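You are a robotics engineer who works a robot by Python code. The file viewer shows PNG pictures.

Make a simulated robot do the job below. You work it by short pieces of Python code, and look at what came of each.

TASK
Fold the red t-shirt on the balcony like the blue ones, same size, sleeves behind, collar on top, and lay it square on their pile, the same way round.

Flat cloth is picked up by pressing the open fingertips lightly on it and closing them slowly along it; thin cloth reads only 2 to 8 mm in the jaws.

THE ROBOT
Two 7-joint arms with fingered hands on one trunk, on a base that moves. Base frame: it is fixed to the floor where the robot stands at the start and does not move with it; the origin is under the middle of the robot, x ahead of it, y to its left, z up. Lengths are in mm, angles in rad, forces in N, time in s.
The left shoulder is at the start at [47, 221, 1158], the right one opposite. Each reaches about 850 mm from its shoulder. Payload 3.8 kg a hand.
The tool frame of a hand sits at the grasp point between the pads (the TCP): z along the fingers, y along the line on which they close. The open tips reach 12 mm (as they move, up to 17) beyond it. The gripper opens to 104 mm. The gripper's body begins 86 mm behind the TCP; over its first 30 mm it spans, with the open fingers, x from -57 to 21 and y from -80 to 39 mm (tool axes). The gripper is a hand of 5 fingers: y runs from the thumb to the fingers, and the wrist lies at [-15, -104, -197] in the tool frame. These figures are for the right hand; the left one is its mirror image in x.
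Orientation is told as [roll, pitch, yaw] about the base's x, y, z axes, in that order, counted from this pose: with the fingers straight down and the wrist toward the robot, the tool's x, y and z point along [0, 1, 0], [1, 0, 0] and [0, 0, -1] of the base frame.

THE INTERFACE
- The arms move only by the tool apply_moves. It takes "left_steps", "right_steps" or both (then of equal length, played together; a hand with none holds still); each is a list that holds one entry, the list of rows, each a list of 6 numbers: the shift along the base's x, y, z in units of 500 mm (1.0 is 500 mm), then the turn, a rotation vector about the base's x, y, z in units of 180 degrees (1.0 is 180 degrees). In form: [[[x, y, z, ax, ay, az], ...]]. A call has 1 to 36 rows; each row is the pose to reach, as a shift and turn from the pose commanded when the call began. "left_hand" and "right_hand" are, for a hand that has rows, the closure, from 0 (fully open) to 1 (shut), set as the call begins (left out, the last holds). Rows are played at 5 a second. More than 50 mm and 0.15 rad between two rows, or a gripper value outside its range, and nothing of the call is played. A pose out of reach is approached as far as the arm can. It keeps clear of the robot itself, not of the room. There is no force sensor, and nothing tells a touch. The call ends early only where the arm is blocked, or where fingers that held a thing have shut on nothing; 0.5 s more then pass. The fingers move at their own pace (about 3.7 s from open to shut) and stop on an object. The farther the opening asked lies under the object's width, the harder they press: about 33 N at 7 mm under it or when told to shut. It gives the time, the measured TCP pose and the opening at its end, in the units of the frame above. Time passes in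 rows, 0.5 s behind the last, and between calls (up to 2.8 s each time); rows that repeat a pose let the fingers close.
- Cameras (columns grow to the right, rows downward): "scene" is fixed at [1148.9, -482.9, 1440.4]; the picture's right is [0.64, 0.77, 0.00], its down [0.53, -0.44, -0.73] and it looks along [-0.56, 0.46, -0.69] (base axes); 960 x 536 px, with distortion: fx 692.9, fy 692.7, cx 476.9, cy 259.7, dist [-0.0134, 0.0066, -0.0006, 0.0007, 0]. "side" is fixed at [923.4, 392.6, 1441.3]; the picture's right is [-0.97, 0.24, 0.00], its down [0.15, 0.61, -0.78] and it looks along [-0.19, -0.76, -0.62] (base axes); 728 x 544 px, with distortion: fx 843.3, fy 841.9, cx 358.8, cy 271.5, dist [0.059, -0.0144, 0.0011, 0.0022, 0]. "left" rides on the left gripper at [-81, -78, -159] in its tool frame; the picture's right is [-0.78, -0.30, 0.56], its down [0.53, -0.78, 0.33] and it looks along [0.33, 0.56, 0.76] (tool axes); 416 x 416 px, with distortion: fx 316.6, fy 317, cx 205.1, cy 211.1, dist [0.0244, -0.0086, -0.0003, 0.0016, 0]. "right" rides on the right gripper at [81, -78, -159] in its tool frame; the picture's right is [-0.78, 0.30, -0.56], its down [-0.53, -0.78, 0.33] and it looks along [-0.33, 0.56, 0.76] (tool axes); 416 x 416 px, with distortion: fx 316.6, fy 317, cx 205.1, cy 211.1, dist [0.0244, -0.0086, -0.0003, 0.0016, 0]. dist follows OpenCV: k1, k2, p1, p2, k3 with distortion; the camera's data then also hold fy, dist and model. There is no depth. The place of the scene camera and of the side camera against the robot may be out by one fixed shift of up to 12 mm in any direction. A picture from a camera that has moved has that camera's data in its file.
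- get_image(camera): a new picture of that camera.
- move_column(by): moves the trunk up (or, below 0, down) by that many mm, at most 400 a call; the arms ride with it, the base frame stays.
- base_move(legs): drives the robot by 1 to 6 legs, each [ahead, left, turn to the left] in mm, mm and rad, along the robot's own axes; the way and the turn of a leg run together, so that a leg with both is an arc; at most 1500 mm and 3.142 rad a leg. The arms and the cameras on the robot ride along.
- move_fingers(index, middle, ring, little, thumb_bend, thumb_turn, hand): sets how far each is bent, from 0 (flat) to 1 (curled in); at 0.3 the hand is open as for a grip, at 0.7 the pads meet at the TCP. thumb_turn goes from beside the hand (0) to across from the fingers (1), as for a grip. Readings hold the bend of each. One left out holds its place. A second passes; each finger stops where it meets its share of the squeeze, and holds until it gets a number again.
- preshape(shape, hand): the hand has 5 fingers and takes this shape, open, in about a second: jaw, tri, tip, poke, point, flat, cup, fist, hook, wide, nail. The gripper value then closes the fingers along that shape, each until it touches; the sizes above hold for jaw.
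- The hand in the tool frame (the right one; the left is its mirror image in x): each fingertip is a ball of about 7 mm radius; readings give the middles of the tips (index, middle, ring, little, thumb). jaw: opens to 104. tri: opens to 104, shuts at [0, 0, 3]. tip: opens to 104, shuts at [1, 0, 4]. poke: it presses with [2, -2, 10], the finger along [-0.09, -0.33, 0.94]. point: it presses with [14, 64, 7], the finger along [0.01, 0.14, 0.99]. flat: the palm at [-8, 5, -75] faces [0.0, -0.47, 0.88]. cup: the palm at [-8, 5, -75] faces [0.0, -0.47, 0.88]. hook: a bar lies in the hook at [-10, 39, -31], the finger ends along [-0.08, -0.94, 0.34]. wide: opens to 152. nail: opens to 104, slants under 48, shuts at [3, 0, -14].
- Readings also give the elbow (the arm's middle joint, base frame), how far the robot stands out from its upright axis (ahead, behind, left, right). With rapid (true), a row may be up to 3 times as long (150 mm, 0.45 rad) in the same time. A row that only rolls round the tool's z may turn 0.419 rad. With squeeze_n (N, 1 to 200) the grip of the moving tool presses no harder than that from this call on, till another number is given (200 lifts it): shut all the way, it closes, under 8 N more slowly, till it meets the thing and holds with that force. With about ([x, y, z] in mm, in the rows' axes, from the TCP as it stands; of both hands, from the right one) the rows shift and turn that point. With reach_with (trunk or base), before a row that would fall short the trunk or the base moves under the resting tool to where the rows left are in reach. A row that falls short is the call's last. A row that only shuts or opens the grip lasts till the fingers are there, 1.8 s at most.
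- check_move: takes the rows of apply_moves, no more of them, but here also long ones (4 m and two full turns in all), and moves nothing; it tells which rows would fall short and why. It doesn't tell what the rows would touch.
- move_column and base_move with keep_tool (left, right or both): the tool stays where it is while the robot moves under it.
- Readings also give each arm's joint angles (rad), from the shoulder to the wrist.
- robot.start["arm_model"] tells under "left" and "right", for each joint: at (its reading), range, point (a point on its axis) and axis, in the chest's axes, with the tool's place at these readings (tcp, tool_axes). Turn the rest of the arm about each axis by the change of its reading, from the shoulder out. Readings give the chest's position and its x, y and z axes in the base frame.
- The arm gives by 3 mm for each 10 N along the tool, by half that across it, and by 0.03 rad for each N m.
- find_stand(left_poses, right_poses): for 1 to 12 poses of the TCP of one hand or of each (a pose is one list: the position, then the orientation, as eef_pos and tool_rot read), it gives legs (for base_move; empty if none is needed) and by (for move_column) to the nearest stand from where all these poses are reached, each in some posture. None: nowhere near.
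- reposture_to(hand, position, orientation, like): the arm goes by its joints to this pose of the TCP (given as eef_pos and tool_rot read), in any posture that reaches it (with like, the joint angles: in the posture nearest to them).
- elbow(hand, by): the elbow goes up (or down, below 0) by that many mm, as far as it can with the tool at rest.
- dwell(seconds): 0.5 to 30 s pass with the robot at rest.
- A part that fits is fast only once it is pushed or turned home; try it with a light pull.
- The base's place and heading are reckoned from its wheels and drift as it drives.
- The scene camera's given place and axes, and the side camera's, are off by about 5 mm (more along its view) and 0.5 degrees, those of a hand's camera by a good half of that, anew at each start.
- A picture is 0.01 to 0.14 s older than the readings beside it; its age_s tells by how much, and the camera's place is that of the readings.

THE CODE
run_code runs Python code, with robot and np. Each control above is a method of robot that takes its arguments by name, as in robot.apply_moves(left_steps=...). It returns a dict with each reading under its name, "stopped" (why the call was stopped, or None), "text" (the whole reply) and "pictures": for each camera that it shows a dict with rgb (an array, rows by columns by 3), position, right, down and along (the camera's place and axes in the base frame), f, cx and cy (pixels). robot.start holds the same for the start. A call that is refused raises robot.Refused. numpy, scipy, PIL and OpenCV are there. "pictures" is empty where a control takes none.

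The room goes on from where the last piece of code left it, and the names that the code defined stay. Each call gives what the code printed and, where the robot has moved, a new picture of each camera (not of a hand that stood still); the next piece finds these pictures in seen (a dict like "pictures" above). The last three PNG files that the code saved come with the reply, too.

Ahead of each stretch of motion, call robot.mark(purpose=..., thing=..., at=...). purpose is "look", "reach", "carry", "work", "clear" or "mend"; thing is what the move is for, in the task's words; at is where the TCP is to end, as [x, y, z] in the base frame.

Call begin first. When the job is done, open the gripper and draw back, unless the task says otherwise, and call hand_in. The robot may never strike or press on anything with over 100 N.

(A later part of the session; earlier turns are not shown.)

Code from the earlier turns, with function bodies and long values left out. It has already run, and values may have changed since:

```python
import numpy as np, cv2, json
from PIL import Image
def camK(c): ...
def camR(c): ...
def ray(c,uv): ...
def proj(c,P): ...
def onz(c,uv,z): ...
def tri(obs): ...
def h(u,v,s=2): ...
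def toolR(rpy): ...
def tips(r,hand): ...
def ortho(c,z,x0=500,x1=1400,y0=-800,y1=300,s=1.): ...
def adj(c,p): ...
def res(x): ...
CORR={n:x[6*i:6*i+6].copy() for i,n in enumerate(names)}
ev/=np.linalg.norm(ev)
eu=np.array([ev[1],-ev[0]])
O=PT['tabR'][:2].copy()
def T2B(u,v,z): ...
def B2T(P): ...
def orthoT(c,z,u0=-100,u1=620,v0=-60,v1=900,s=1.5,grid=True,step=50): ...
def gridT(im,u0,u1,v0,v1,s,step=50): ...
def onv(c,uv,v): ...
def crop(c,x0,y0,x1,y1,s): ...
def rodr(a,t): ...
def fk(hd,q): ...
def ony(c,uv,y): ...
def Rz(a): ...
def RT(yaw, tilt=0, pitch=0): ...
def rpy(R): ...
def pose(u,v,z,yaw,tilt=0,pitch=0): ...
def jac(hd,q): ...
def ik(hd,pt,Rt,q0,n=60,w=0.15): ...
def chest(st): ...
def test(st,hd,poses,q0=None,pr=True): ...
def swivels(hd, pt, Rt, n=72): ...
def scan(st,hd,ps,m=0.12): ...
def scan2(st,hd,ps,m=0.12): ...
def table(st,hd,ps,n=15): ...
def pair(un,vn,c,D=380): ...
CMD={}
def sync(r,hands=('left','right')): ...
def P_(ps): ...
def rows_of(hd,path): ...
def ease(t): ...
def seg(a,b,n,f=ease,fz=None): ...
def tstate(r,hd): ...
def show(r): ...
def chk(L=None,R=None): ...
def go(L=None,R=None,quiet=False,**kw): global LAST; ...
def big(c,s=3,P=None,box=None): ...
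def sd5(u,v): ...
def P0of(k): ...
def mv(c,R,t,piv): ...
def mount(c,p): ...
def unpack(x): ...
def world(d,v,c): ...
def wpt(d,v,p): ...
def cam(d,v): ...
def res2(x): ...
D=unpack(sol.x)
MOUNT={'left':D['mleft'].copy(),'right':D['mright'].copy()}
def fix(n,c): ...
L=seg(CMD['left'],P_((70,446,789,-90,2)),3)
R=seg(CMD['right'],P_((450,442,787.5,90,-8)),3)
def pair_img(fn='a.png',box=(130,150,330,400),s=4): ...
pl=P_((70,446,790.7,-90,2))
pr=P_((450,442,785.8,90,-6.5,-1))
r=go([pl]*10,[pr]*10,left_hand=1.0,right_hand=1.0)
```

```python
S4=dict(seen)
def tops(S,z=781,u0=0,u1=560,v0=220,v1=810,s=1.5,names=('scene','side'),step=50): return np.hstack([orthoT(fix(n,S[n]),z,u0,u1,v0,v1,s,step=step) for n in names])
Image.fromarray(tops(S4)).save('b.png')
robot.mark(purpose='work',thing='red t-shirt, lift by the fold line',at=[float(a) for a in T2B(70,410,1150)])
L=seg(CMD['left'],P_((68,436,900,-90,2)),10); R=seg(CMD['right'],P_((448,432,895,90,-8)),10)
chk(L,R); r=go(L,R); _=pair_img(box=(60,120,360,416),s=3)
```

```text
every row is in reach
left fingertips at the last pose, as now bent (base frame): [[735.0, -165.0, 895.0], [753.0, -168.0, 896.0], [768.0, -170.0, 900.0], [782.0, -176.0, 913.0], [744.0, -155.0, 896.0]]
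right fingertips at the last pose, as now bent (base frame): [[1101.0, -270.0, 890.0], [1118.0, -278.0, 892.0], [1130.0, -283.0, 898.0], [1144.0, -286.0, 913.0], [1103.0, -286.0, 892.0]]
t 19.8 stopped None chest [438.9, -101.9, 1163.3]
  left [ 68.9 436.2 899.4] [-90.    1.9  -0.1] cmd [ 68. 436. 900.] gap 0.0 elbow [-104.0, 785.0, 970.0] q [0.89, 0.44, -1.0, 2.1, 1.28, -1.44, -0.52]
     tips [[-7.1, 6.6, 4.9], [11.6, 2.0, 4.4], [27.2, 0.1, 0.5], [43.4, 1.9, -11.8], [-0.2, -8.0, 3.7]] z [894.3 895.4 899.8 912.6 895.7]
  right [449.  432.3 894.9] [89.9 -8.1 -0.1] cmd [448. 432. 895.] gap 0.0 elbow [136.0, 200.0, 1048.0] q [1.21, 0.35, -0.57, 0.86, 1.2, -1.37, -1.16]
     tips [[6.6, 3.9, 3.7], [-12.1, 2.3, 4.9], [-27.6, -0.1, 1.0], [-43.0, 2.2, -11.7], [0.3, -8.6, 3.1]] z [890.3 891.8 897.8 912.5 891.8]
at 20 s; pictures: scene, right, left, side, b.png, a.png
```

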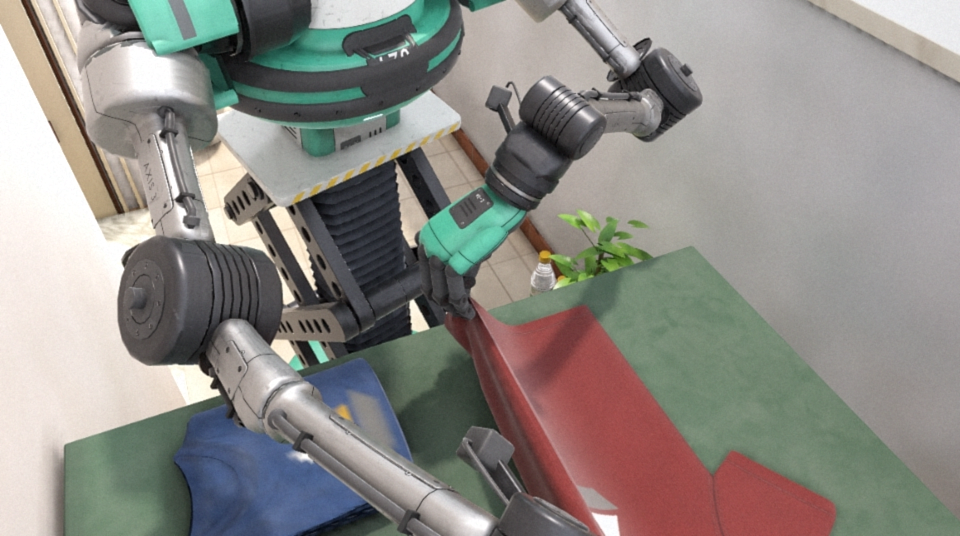

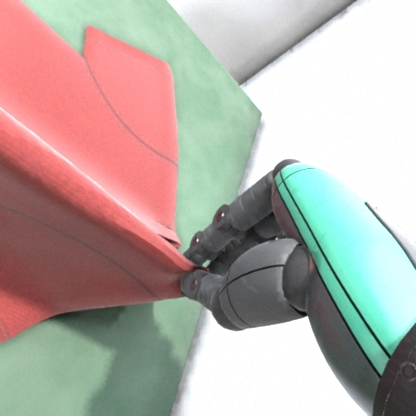

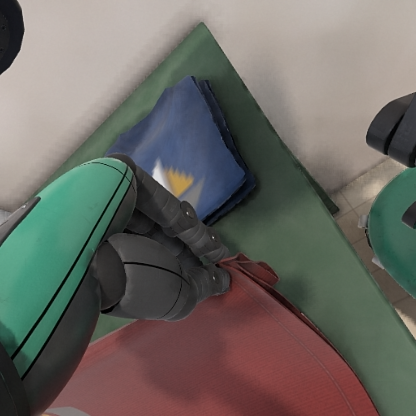

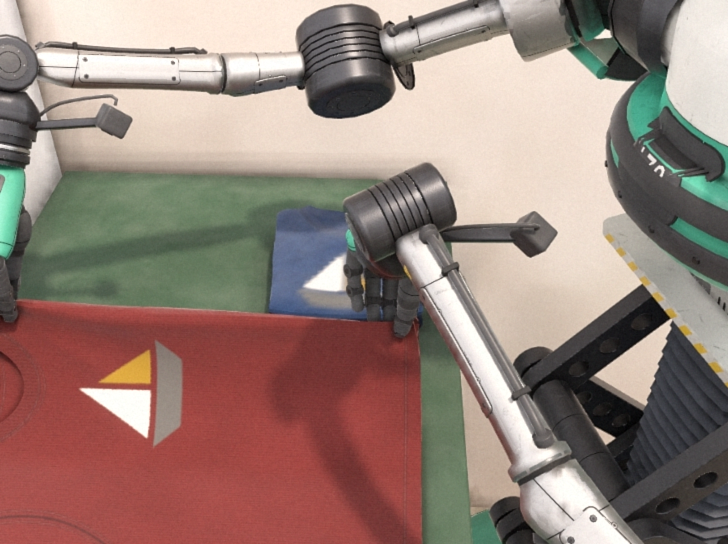

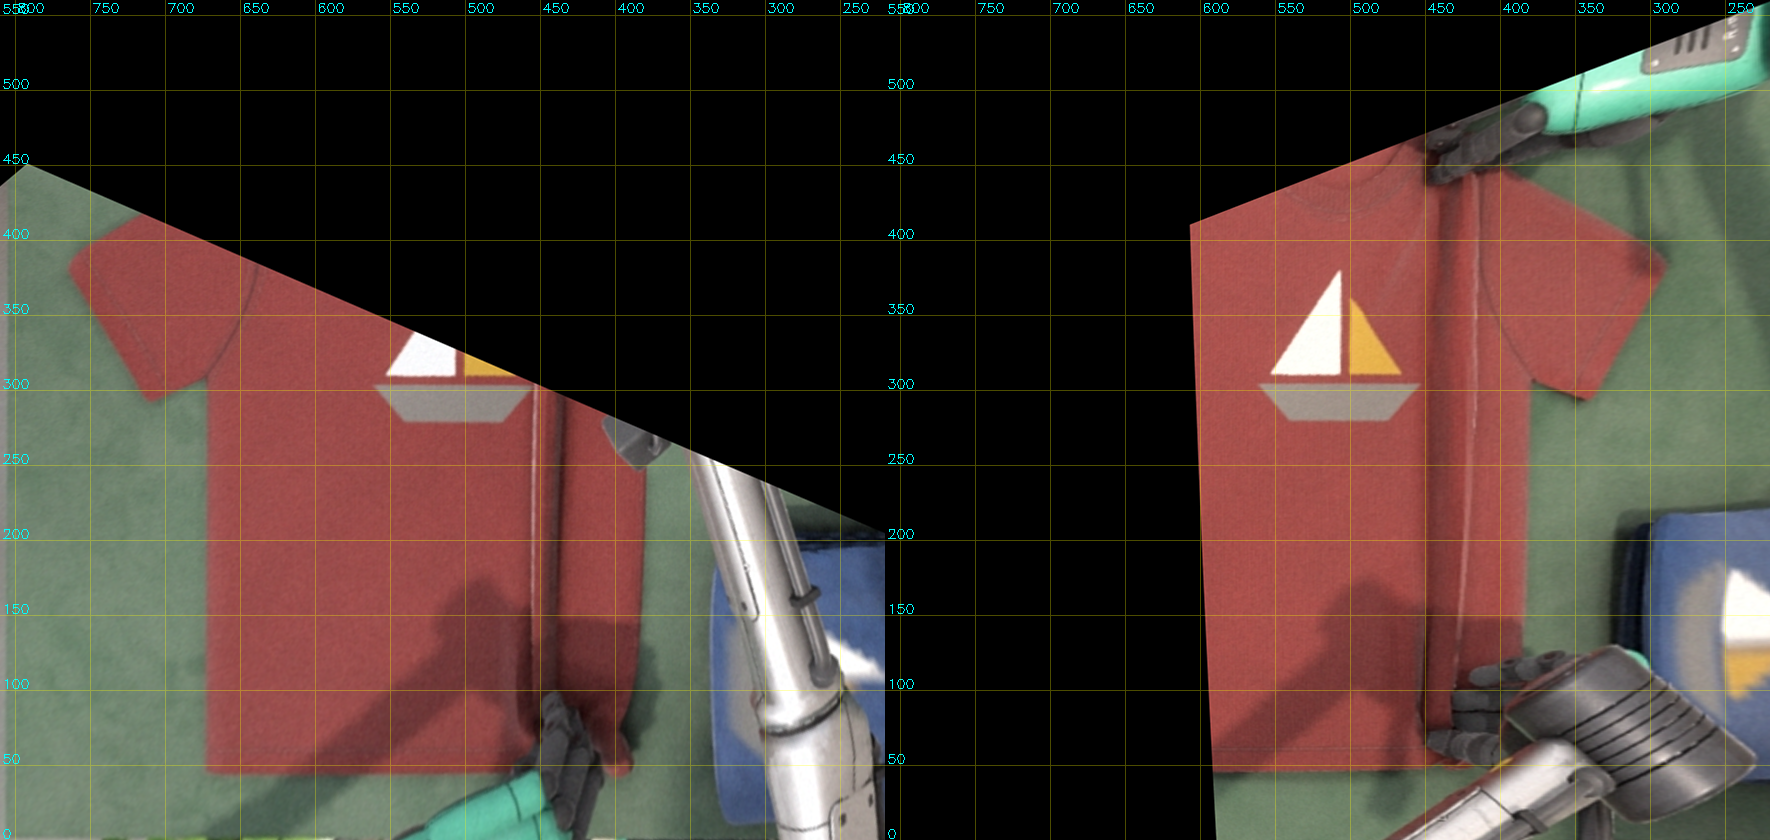

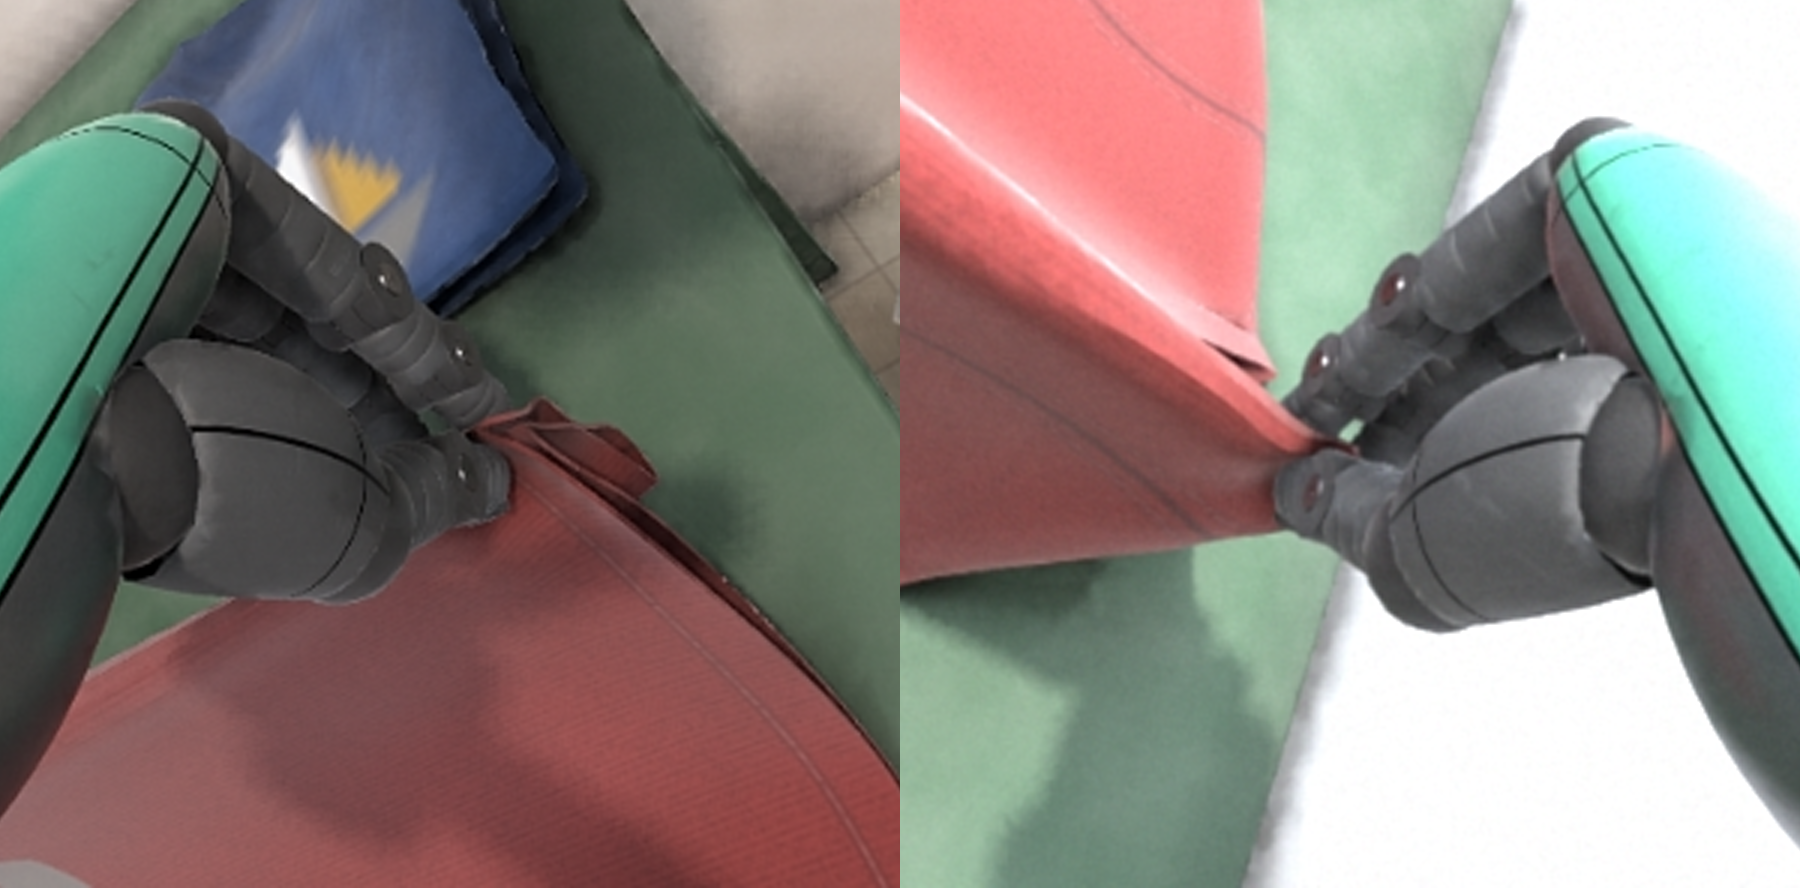

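```python
S5=dict(seen)
L=seg(CMD['left'],P_((66,405,1145,-92,4)),16); R=seg(CMD['right'],P_((446,393,1140,88,-10)),16)
rr=robot.check_move(left_steps=rows_of('left',L),right_steps=rows_of('right',R)); print(rr['text'])
if rr['text'].startswith('every row'):
    r=go(L,R); _=pair_img(box=(0,0,416,416),s=2)
```

```text
every row is in reach
left fingertips at the last pose, as now bent (base frame): [[723.0, -195.0, 1139.0], [742.0, -197.0, 1142.0], [757.0, -200.0, 1146.0], [770.0, -207.0, 1160.0], [734.0, -184.0, 1141.0]]
right fingertips at the last pose, as now bent (base frame): [[1088.0, -307.0, 1135.0], [1104.0, -315.0, 1137.0], [1117.0, -321.0, 1144.0], [1130.0, -324.0, 1159.0], [1089.0, -321.0, 1137.0]]
t 23.7 stopped None chest [439.0, -101.9, 1163.1]
  left [  66.8  405.3 1143.9] [-92.    3.7  -0.3] cmd [  66.  405. 1145.] gap 0.0 elbow [-2.0, 755.0, 1134.0] q [1.55, 0.22, -0.87, 1.93, 1.75, -1.6, -0.21]
     tips [[-7.1, 6.6, 4.9], [11.6, 2.0, 4.4], [27.2, 0.1, 0.5], [43.4, 1.9, -11.8], [-0.4, -6.5, 4.6]] z [1138.6 1140.3 1145.2 1158.5 1139.3]
  right [ 446.5  393.3 1139.3] [ 88.  -10.    0.4] cmd [ 446.  393. 1140.] gap 0.0 elbow [156.0, 196.0, 1169.0] q [1.65, 0.39, -0.56, 0.81, 1.23, -1.71, -0.99]
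     tips [[6.6, 3.9, 3.7], [-12.1, 2.3, 4.9], [-27.6, -0.1, 1.0], [-43.0, 2.2, -11.7], [0.3, -8.6, 3.1]] z [1134.5 1136.6 1143.1 1158.3 1136.3]
at 24 s; pictures: scene, right, left, side, a.png
```

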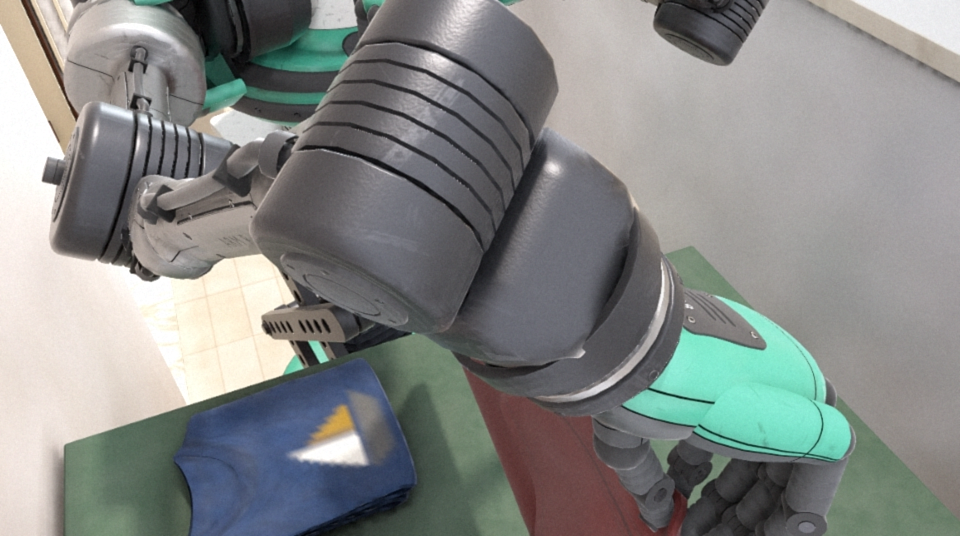

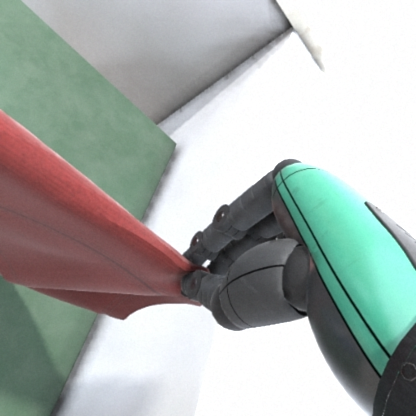

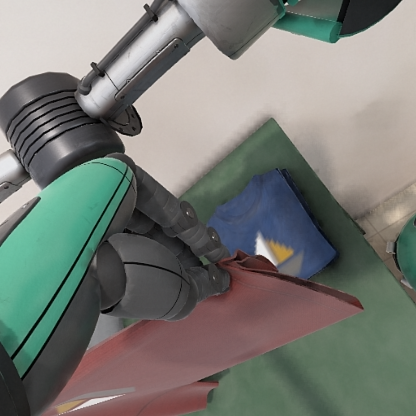

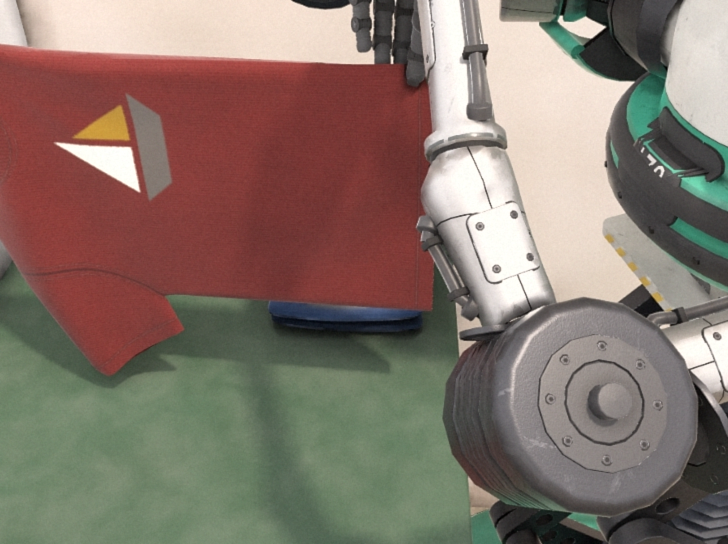

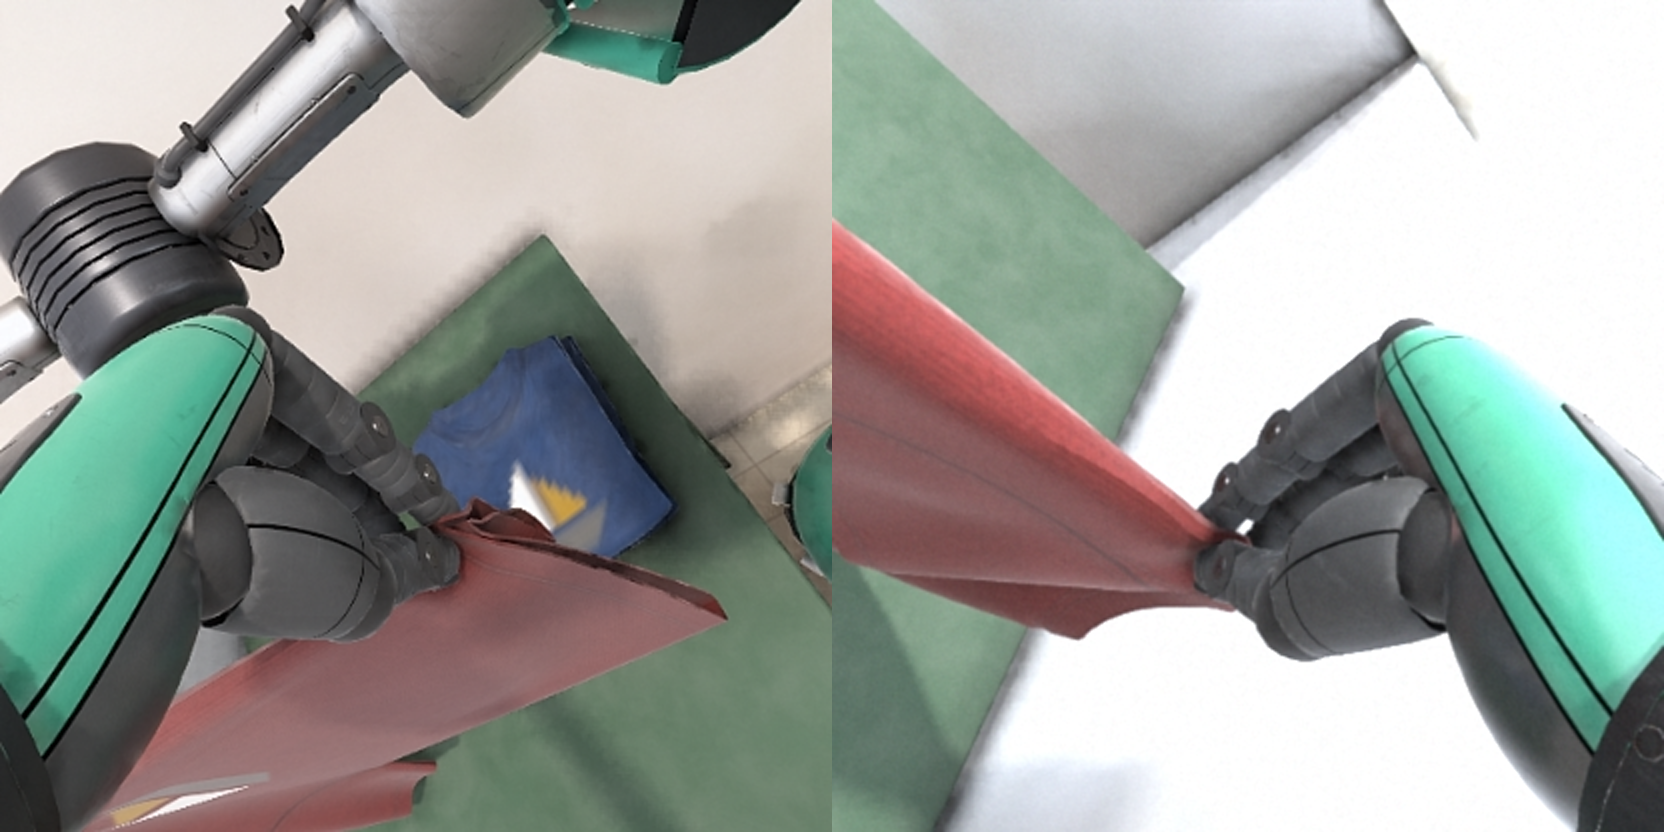

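```python
S6=dict(seen)
def orthoV(c,v_at,slope=0,u0=0,u1=520,z0=760,z1=1180,s=2.,step=20):
    us=u1-np.arange(int((u1-u0)*s))/s; zs=z1-np.arange(int((z1-z0)*s))/s
    Z,U=np.meshgrid(zs,us,indexing='ij'); V=v_at+slope*U
    XY=O+U.ravel()[:,None]*eu+V.ravel()[:,None]*ev
    uv=proj(c,np.c_[XY,Z.ravel()]).astype(np.float32)
    im=cv2.remap(c['rgb'],uv[:,0].reshape(U.shape),uv[:,1].reshape(U.shape),cv2.INTER_CUBIC)
    return gridT(im,z0,z1,u0,u1,s,step)
Image.fromarray(orthoV(fix('side',S6['side']),400,-0.028,s=2.6)).save('a.png')
def camT(S,n,off=(-4.7,-7,0)):
    c=fix(n,S[n])
    if n in('left','right'): c['position']=c['position']+np.r_[off[0]*eu+off[1]*ev,off[2]]
    return c
for k,a,b in [('hemL',(432,311),(727/2,619/2)),('slv1',(184,331),(437/2,764/2))]:
    P,e=tri([(camT(S6,'side'),a),(camT(S6,'left'),b)]); print(k,B2T(P),np.round(e,1))
```

```text
hemL [ 37.1 418.3 900.9] [1.6 1.6]
slv1 [282.9 408.7 855.7] [1.6 1.6]
at 24 s; pictures: a.png
```

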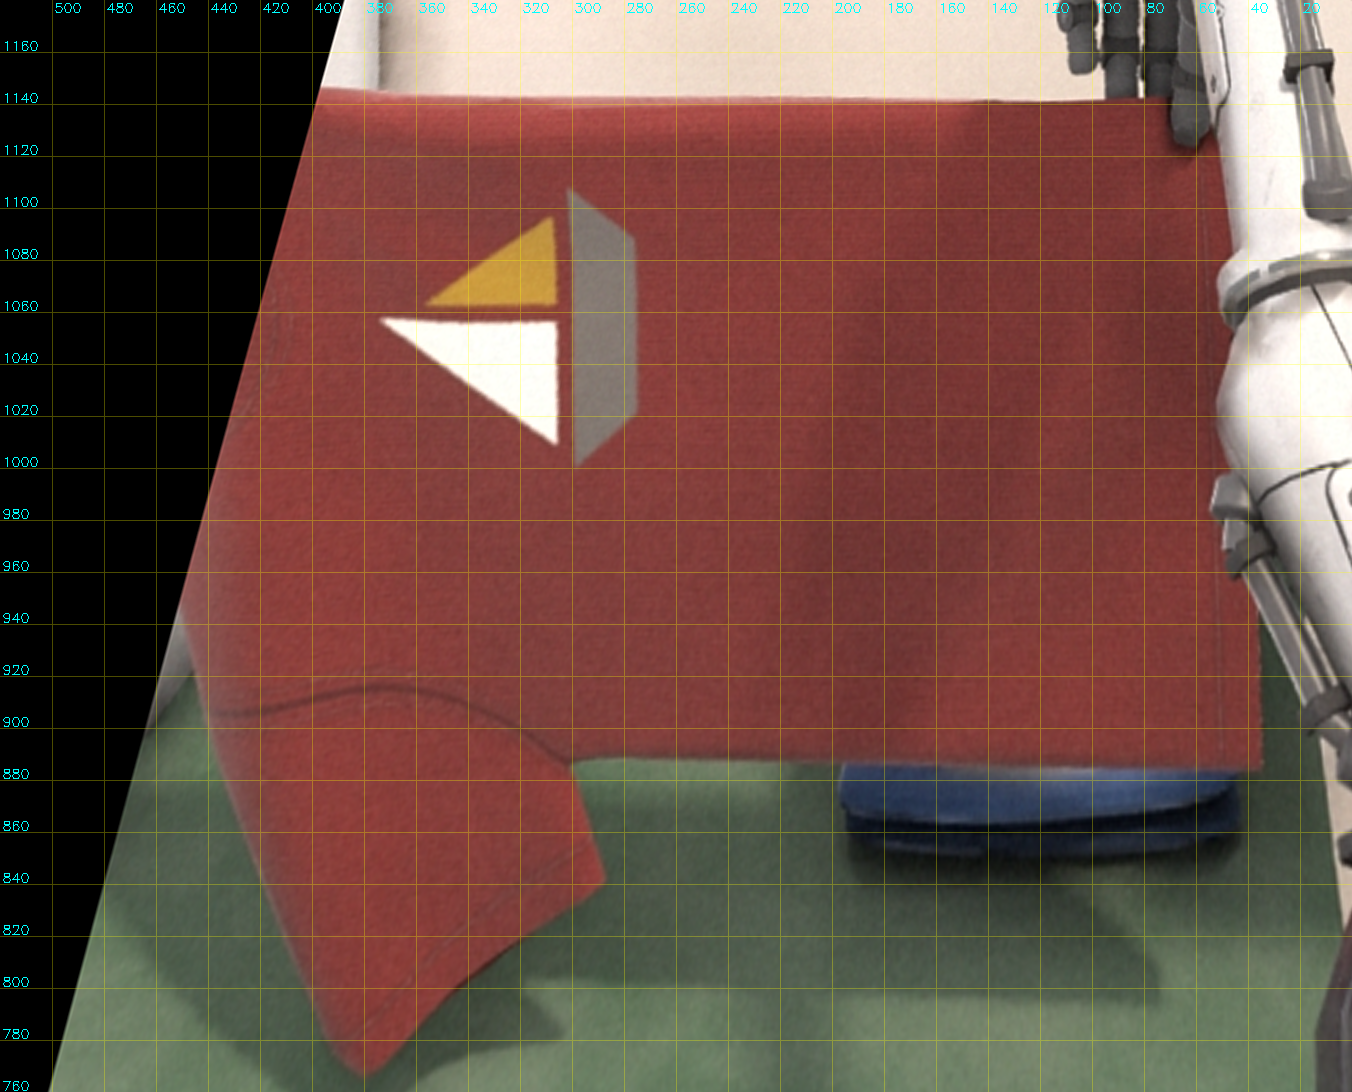

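```python
def snap(names=('scene','side','left','right')): return {n:robot.get_image(camera=n)['pictures'][n] for n in names}
S7=snap()
Image.fromarray(np.hstack([big(S7['side'],2),big(S6['side'],2)[:, :500]])).save('a.png')
Image.fromarray(np.hstack([big(S7['left'],2),big(S7['right'],2)])).save('b.png')
from scipy.interpolate import PchipInterpolator
def spline(keys,n,start=None,f=None):
    # keys: list of (t,(u,v,z,yaw,tilt,pitch))
    t=np.array([k[0] for k in keys],float); X=np.array([list(k[1])+[0]*(6-len(k[1])) for k in keys],float); sp=PchipInterpolator(t,X)
    return [P_(tuple(sp(t[0]+(t[-1]-t[0])*(f(i/n) if f else i/n)))) for i in range(1,n+1)]
def two(un,vn,z,c,pl=0,pr=0,D=380.2,tl=3,tr=-11):
    return (un,vn,z,-90+c,tl,pl),(un+D*np.cos(np.radians(c)),vn+D*np.sin(np.radians(c)),z-5,90+c,tr,pr)
K=[(0,two(66,405,1145,-1.8,tl=4,tr=-10)),(1,two(66,425,1112,-2.5)),(2.2,two(67,495,1090,-4)),(4,two(70,575,1022,-4.5,tr=-12)),(5.8,two(72,640,955,-4.5,tr=-13))]
L=spline([(t,k[0]) for t,k in K],26); R=spline([(t,k[1]) for t,k in K],26); chk(L,R)
print(K[-1])
```

```text
right hand would fall short: row 26 (row 26: the arm is stretched; short by 10.0 mm and 0.0 rad; the last pose is in reach with the trunk moved by -50.0 mm; with reach_with the robot looks for a place from which the rows are in reach)
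left fingertips at the last pose, as now bent (base frame): [[796.0, 29.0, 949.0], [815.0, 26.0, 951.0], [830.0, 22.0, 955.0], [843.0, 15.0, 969.0], [807.0, 38.0, 951.0]]
right fingertips at the last pose, as now bent (base frame): [[1156.0, -100.0, 945.0], [1172.0, -109.0, 948.0], [1184.0, -116.0, 955.0], [1196.0, -118.0, 971.0], [1156.0, -115.0, 947.0]]
(5.8, ((72, 640, 955, -94.5, 3, 0), (np.float64(451.02797028533524), np.float64(610.1698518042733), 950, 85.5, -13, 0)))
at 24 s; pictures: scene, side, a.png, b.png
```

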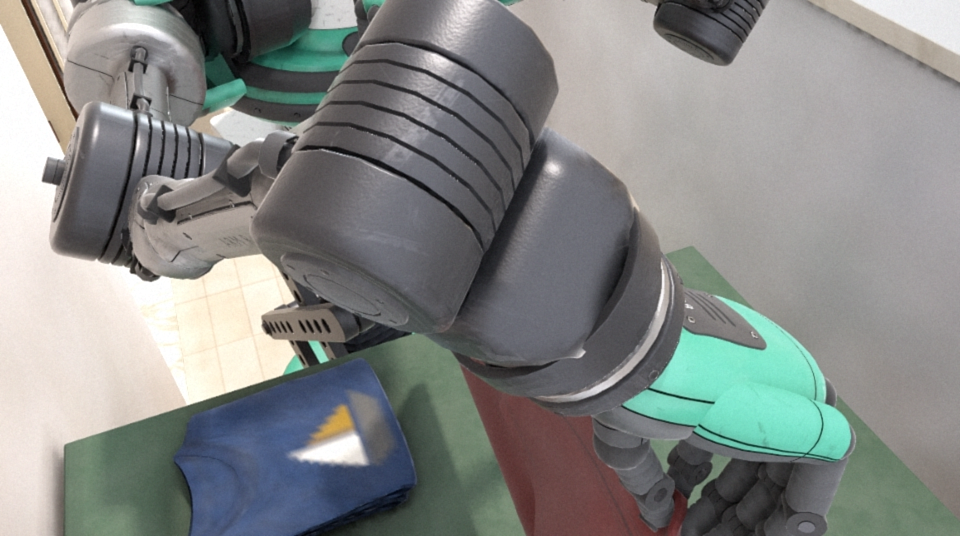

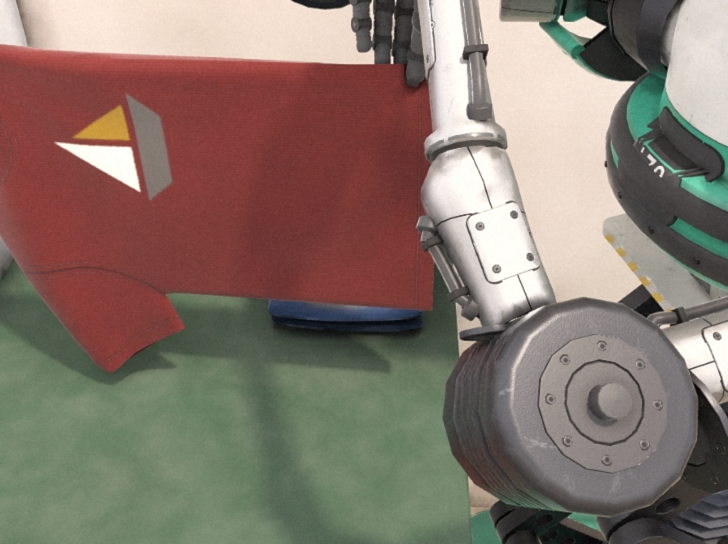

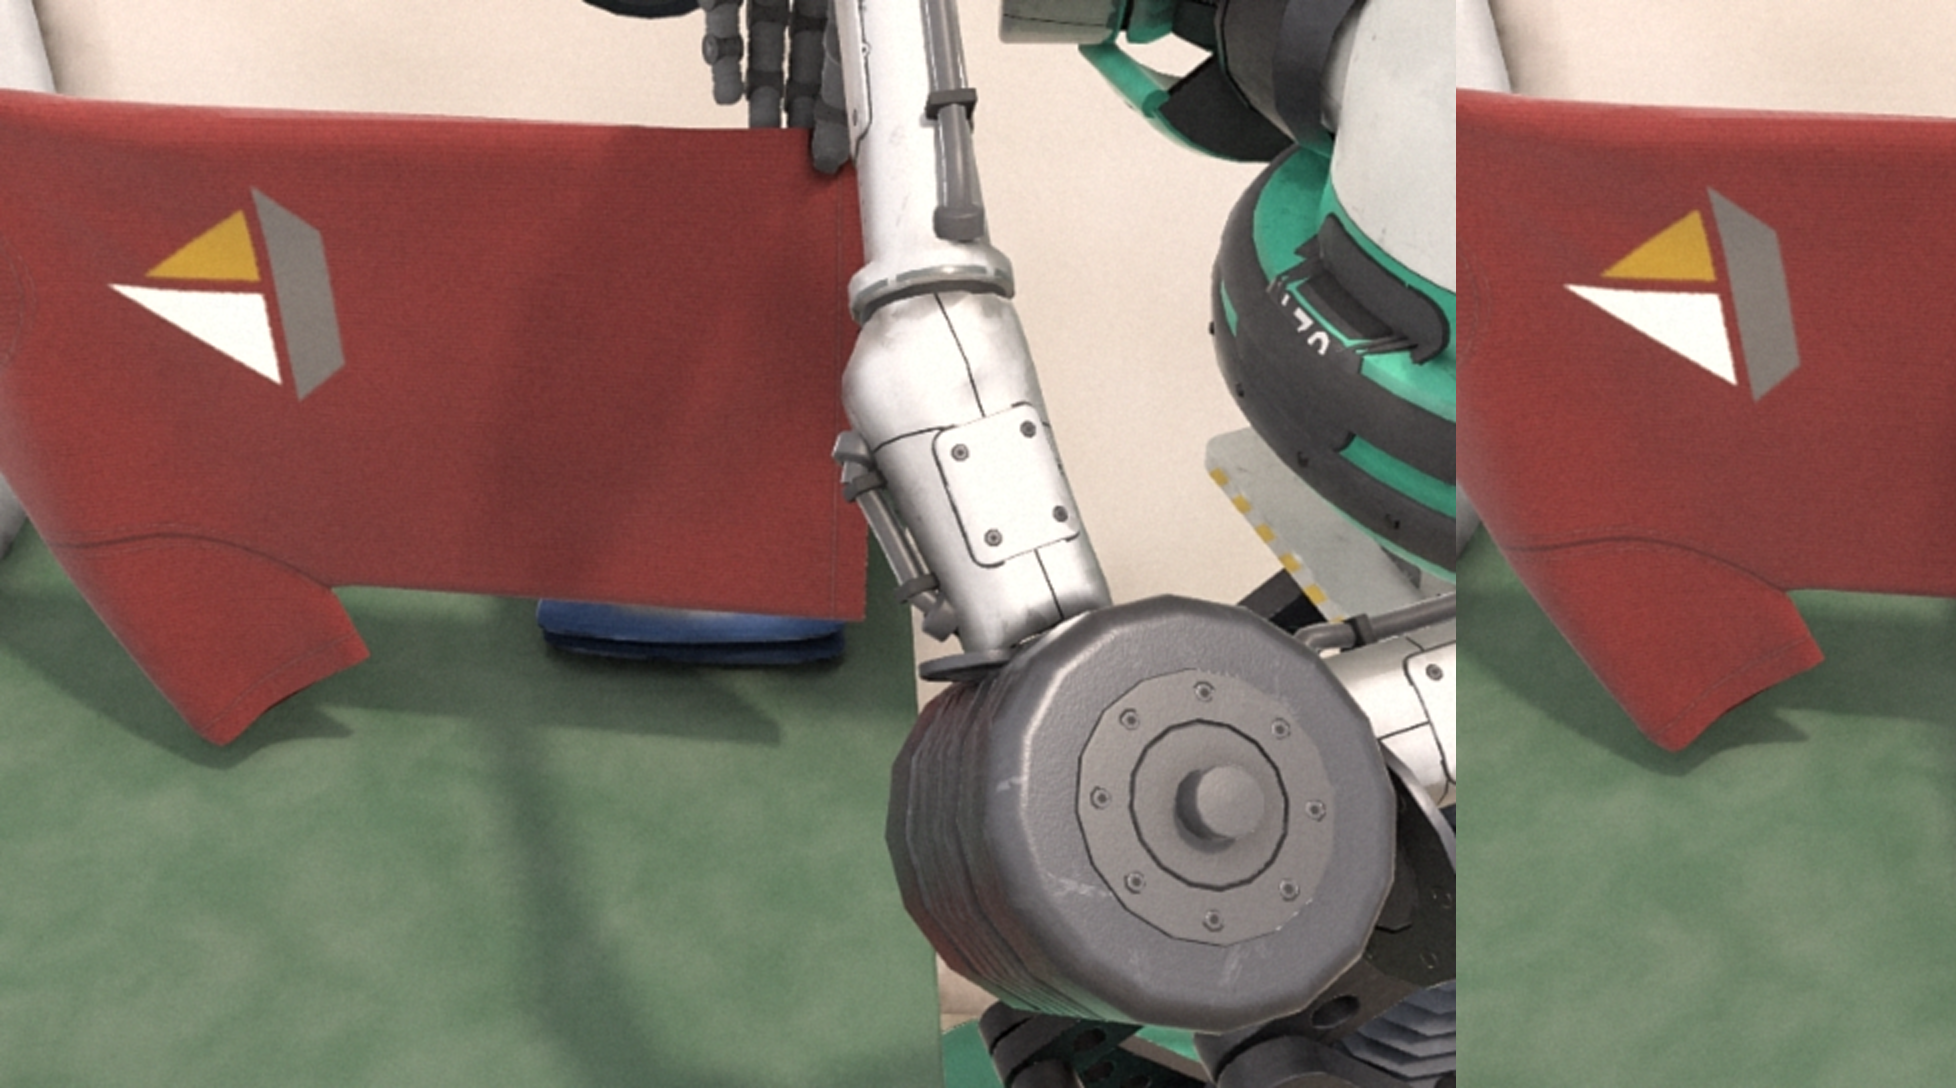

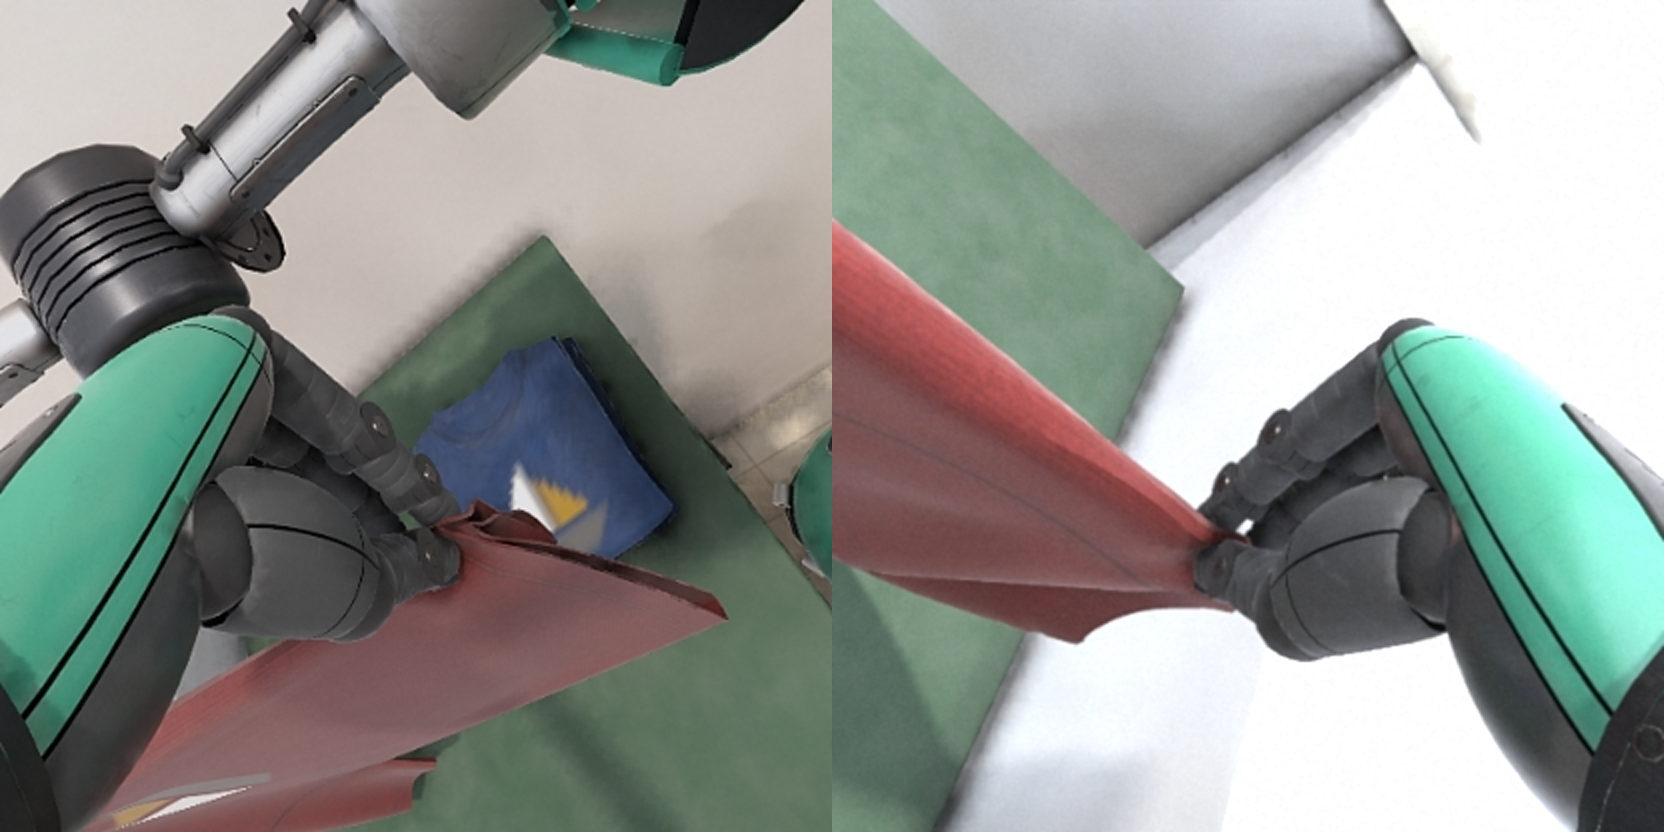

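```python
K=[(0,two(66,405,1145,-1.8,tl=4,tr=-10)),(1,two(63,424,1116,-3.5)),(2.2,two(60,492,1094,-5.5,tr=-12)),(3.3,two(64,545,1052,-6,tr=-13)),(4,two(68,578,1022,-6,tr=-14)),(5.8,two(74,640,955,-6,tr=-15))]
L=spline([(t,k[0]) for t,k in K],29); R=spline([(t,k[1]) for t,k in K],29); chk(L,R)
robot.mark(purpose='work',thing='red t-shirt, fold the left side behind',at=[float(a) for a in L[-1][0]])
LA,RA=L,R
r=go(L[:17],R[:17]); _=pair_img(box=(0,0,416,416),s=2)
```

```text
every row is in reach
left fingertips at the last pose, as now bent (base frame): [[798.0, 29.0, 949.0], [817.0, 25.0, 951.0], [831.0, 21.0, 955.0], [845.0, 13.0, 969.0], [809.0, 38.0, 951.0]]
right fingertips at the last pose, as now bent (base frame): [[1154.0, -110.0, 944.0], [1170.0, -119.0, 948.0], [1181.0, -126.0, 956.0], [1193.0, -129.0, 973.0], [1154.0, -124.0, 947.0]]
t 28.2 stopped None chest [439.1, -102.1, 1162.5]
  left [  65.2  550.  1047.5] [-95.8   3.   -0.1] cmd [  64.5  549.8 1047.9] gap 0.0 elbow [-103.0, 851.0, 1057.0] q [1.18, 0.66, -0.72, 2.11, 1.83, -1.65, -0.62]
     tips [[-7.1, 6.6, 4.9], [11.6, 2.0, 4.4], [27.2, 0.1, 0.5], [43.4, 1.9, -11.8], [-0.4, -6.5, 4.6]] z [1042.3 1043.7 1048.4 1061.5 1042.9]
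  right [ 442.8  509.9 1041.7] [ 84.  -12.9   0.1] cmd [ 442.6  510.  1042.9] gap 0.0 elbow [151.0, 238.0, 1112.0] q [1.46, 0.25, -0.67, 0.92, 1.12, -1.42, -0.82]
     tips [[6.6, 3.9, 3.7], [-12.1, 2.3, 4.9], [-27.6, -0.1, 1.0], [-43.0, 2.2, -11.7], [0.3, -8.6, 3.1]] z [1036.6 1039.6 1046.9 1062.7 1038.6]
at 29 s; pictures: scene, right, left, side, a.png
```

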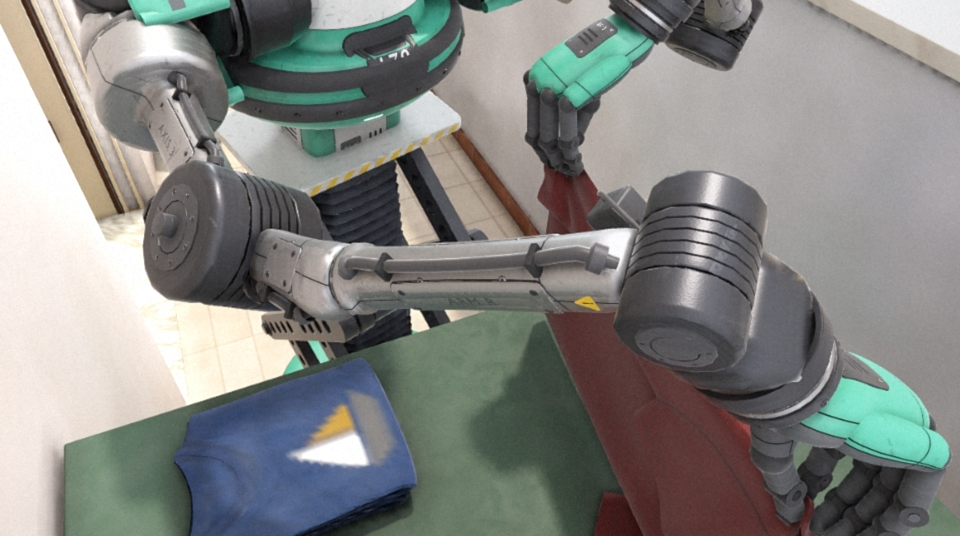

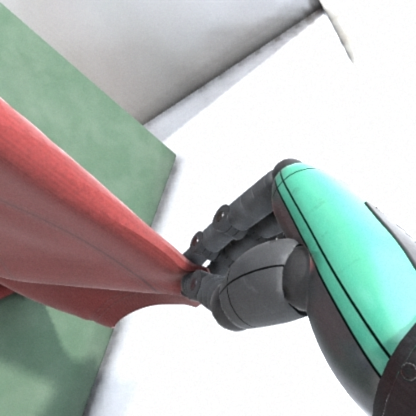

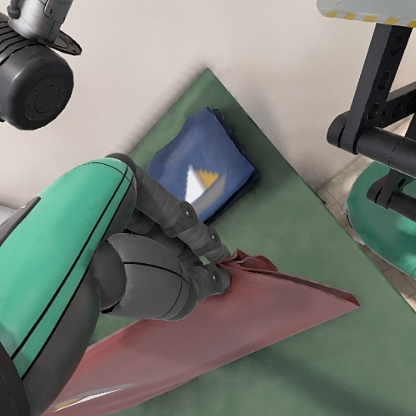

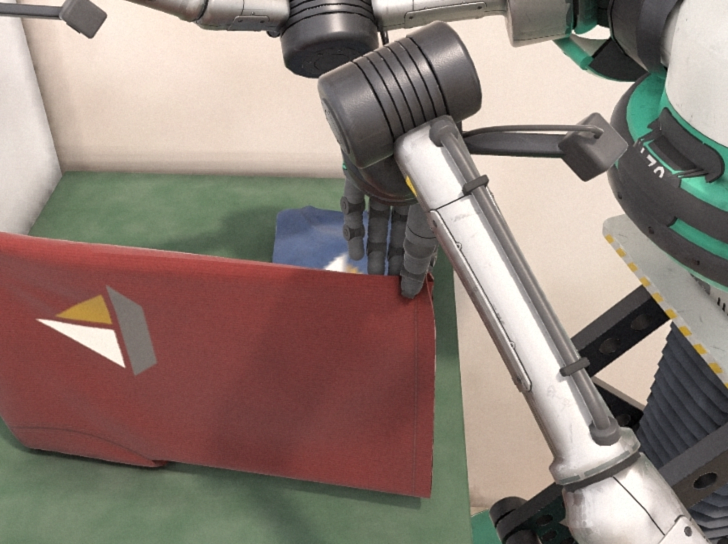

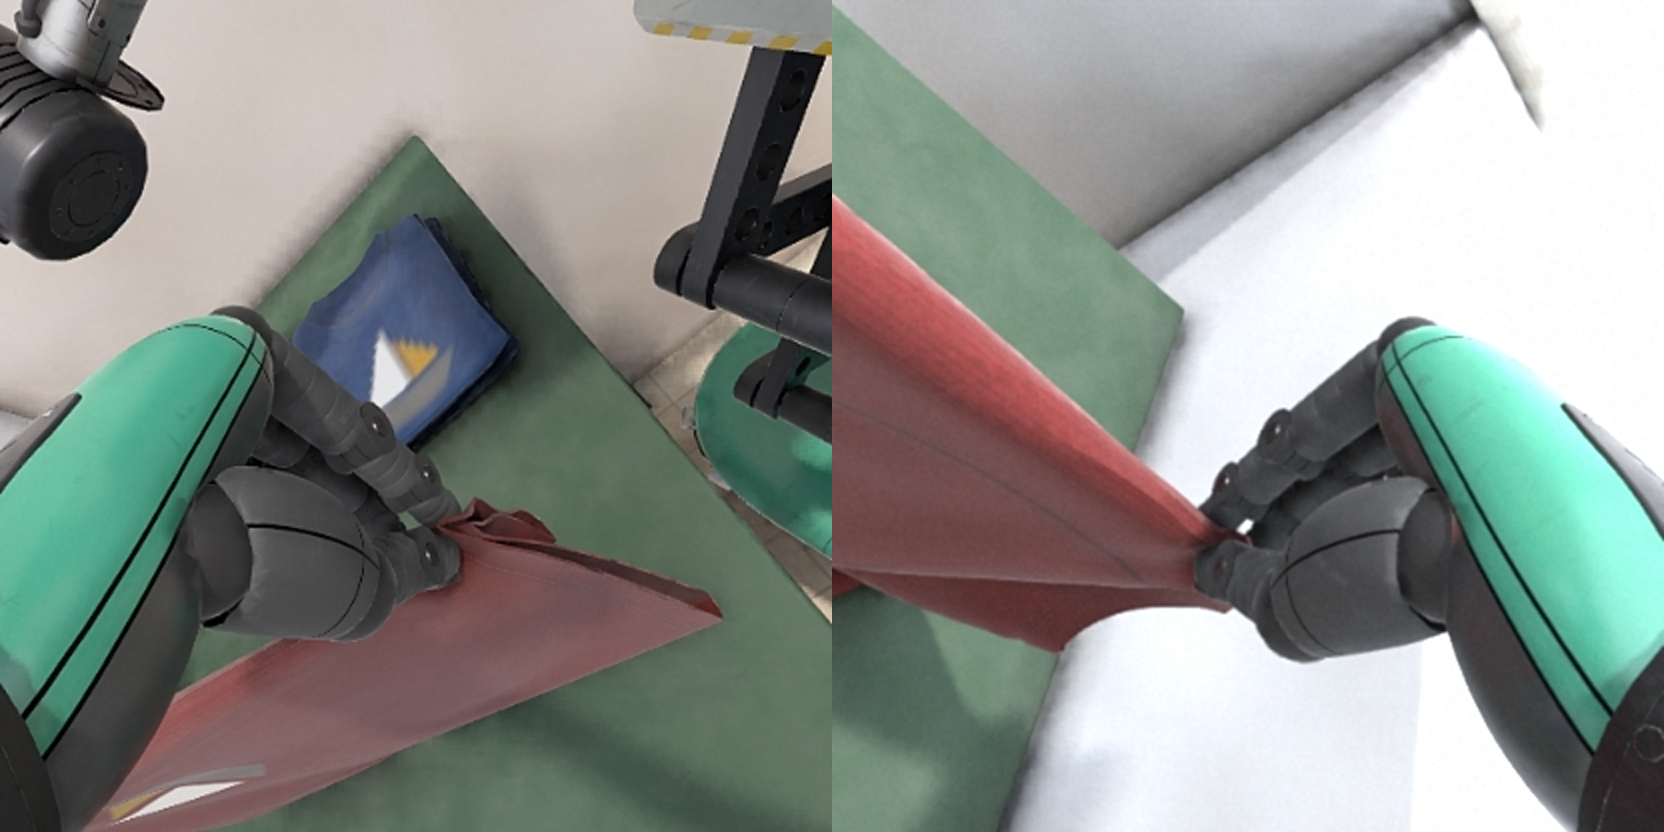

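```python
K=[(0,two(64.5,549.8,1047.9,-6,tr=-13)),(1,two(66,562,1021,-6,tr=-13.5)),(2.3,two(70,607,1005,-6,tr=-14)),(4,two(74,642,958,-6,tr=-15))]
L=spline([(t,k[0]) for t,k in K],14); R=spline([(t,k[1]) for t,k in K],14)
r=go(L,R); _=pair_img(box=(0,0,416,416),s=2)
```

```text
t 33.6 stopped None chest [439.2, -101.7, 1162.5]
  left [ 74.6 641.7 957.4] [-95.8   3.    0. ] cmd [ 74. 642. 958.] gap 0.0 elbow [-184.0, 883.0, 1036.0] q [0.91, 0.91, -0.66, 2.05, 1.8, -1.6, -1.01]
     tips [[-7.1, 6.6, 4.9], [11.6, 2.0, 4.4], [27.2, 0.1, 0.5], [43.4, 1.9, -11.8], [-0.4, -6.5, 4.6]] z [952.1 953.6 958.3 971.4 952.8]
  right [453.2 602.7 953.3] [ 83.7 -15.1   0.1] cmd [452.1 602.3 953. ] gap 0.0 elbow [131.0, 323.0, 1122.0] q [1.5, -0.05, -0.72, 0.46, 1.04, -1.12, -0.96]
     tips [[6.6, 3.9, 3.7], [-12.1, 2.3, 4.9], [-27.6, -0.1, 1.0], [-43.0, 2.2, -11.7], [0.3, -8.6, 3.1]] z [948.  951.7 959.5 975.8 950.2]
at 34 s; pictures: scene, right, left, side, a.png
```

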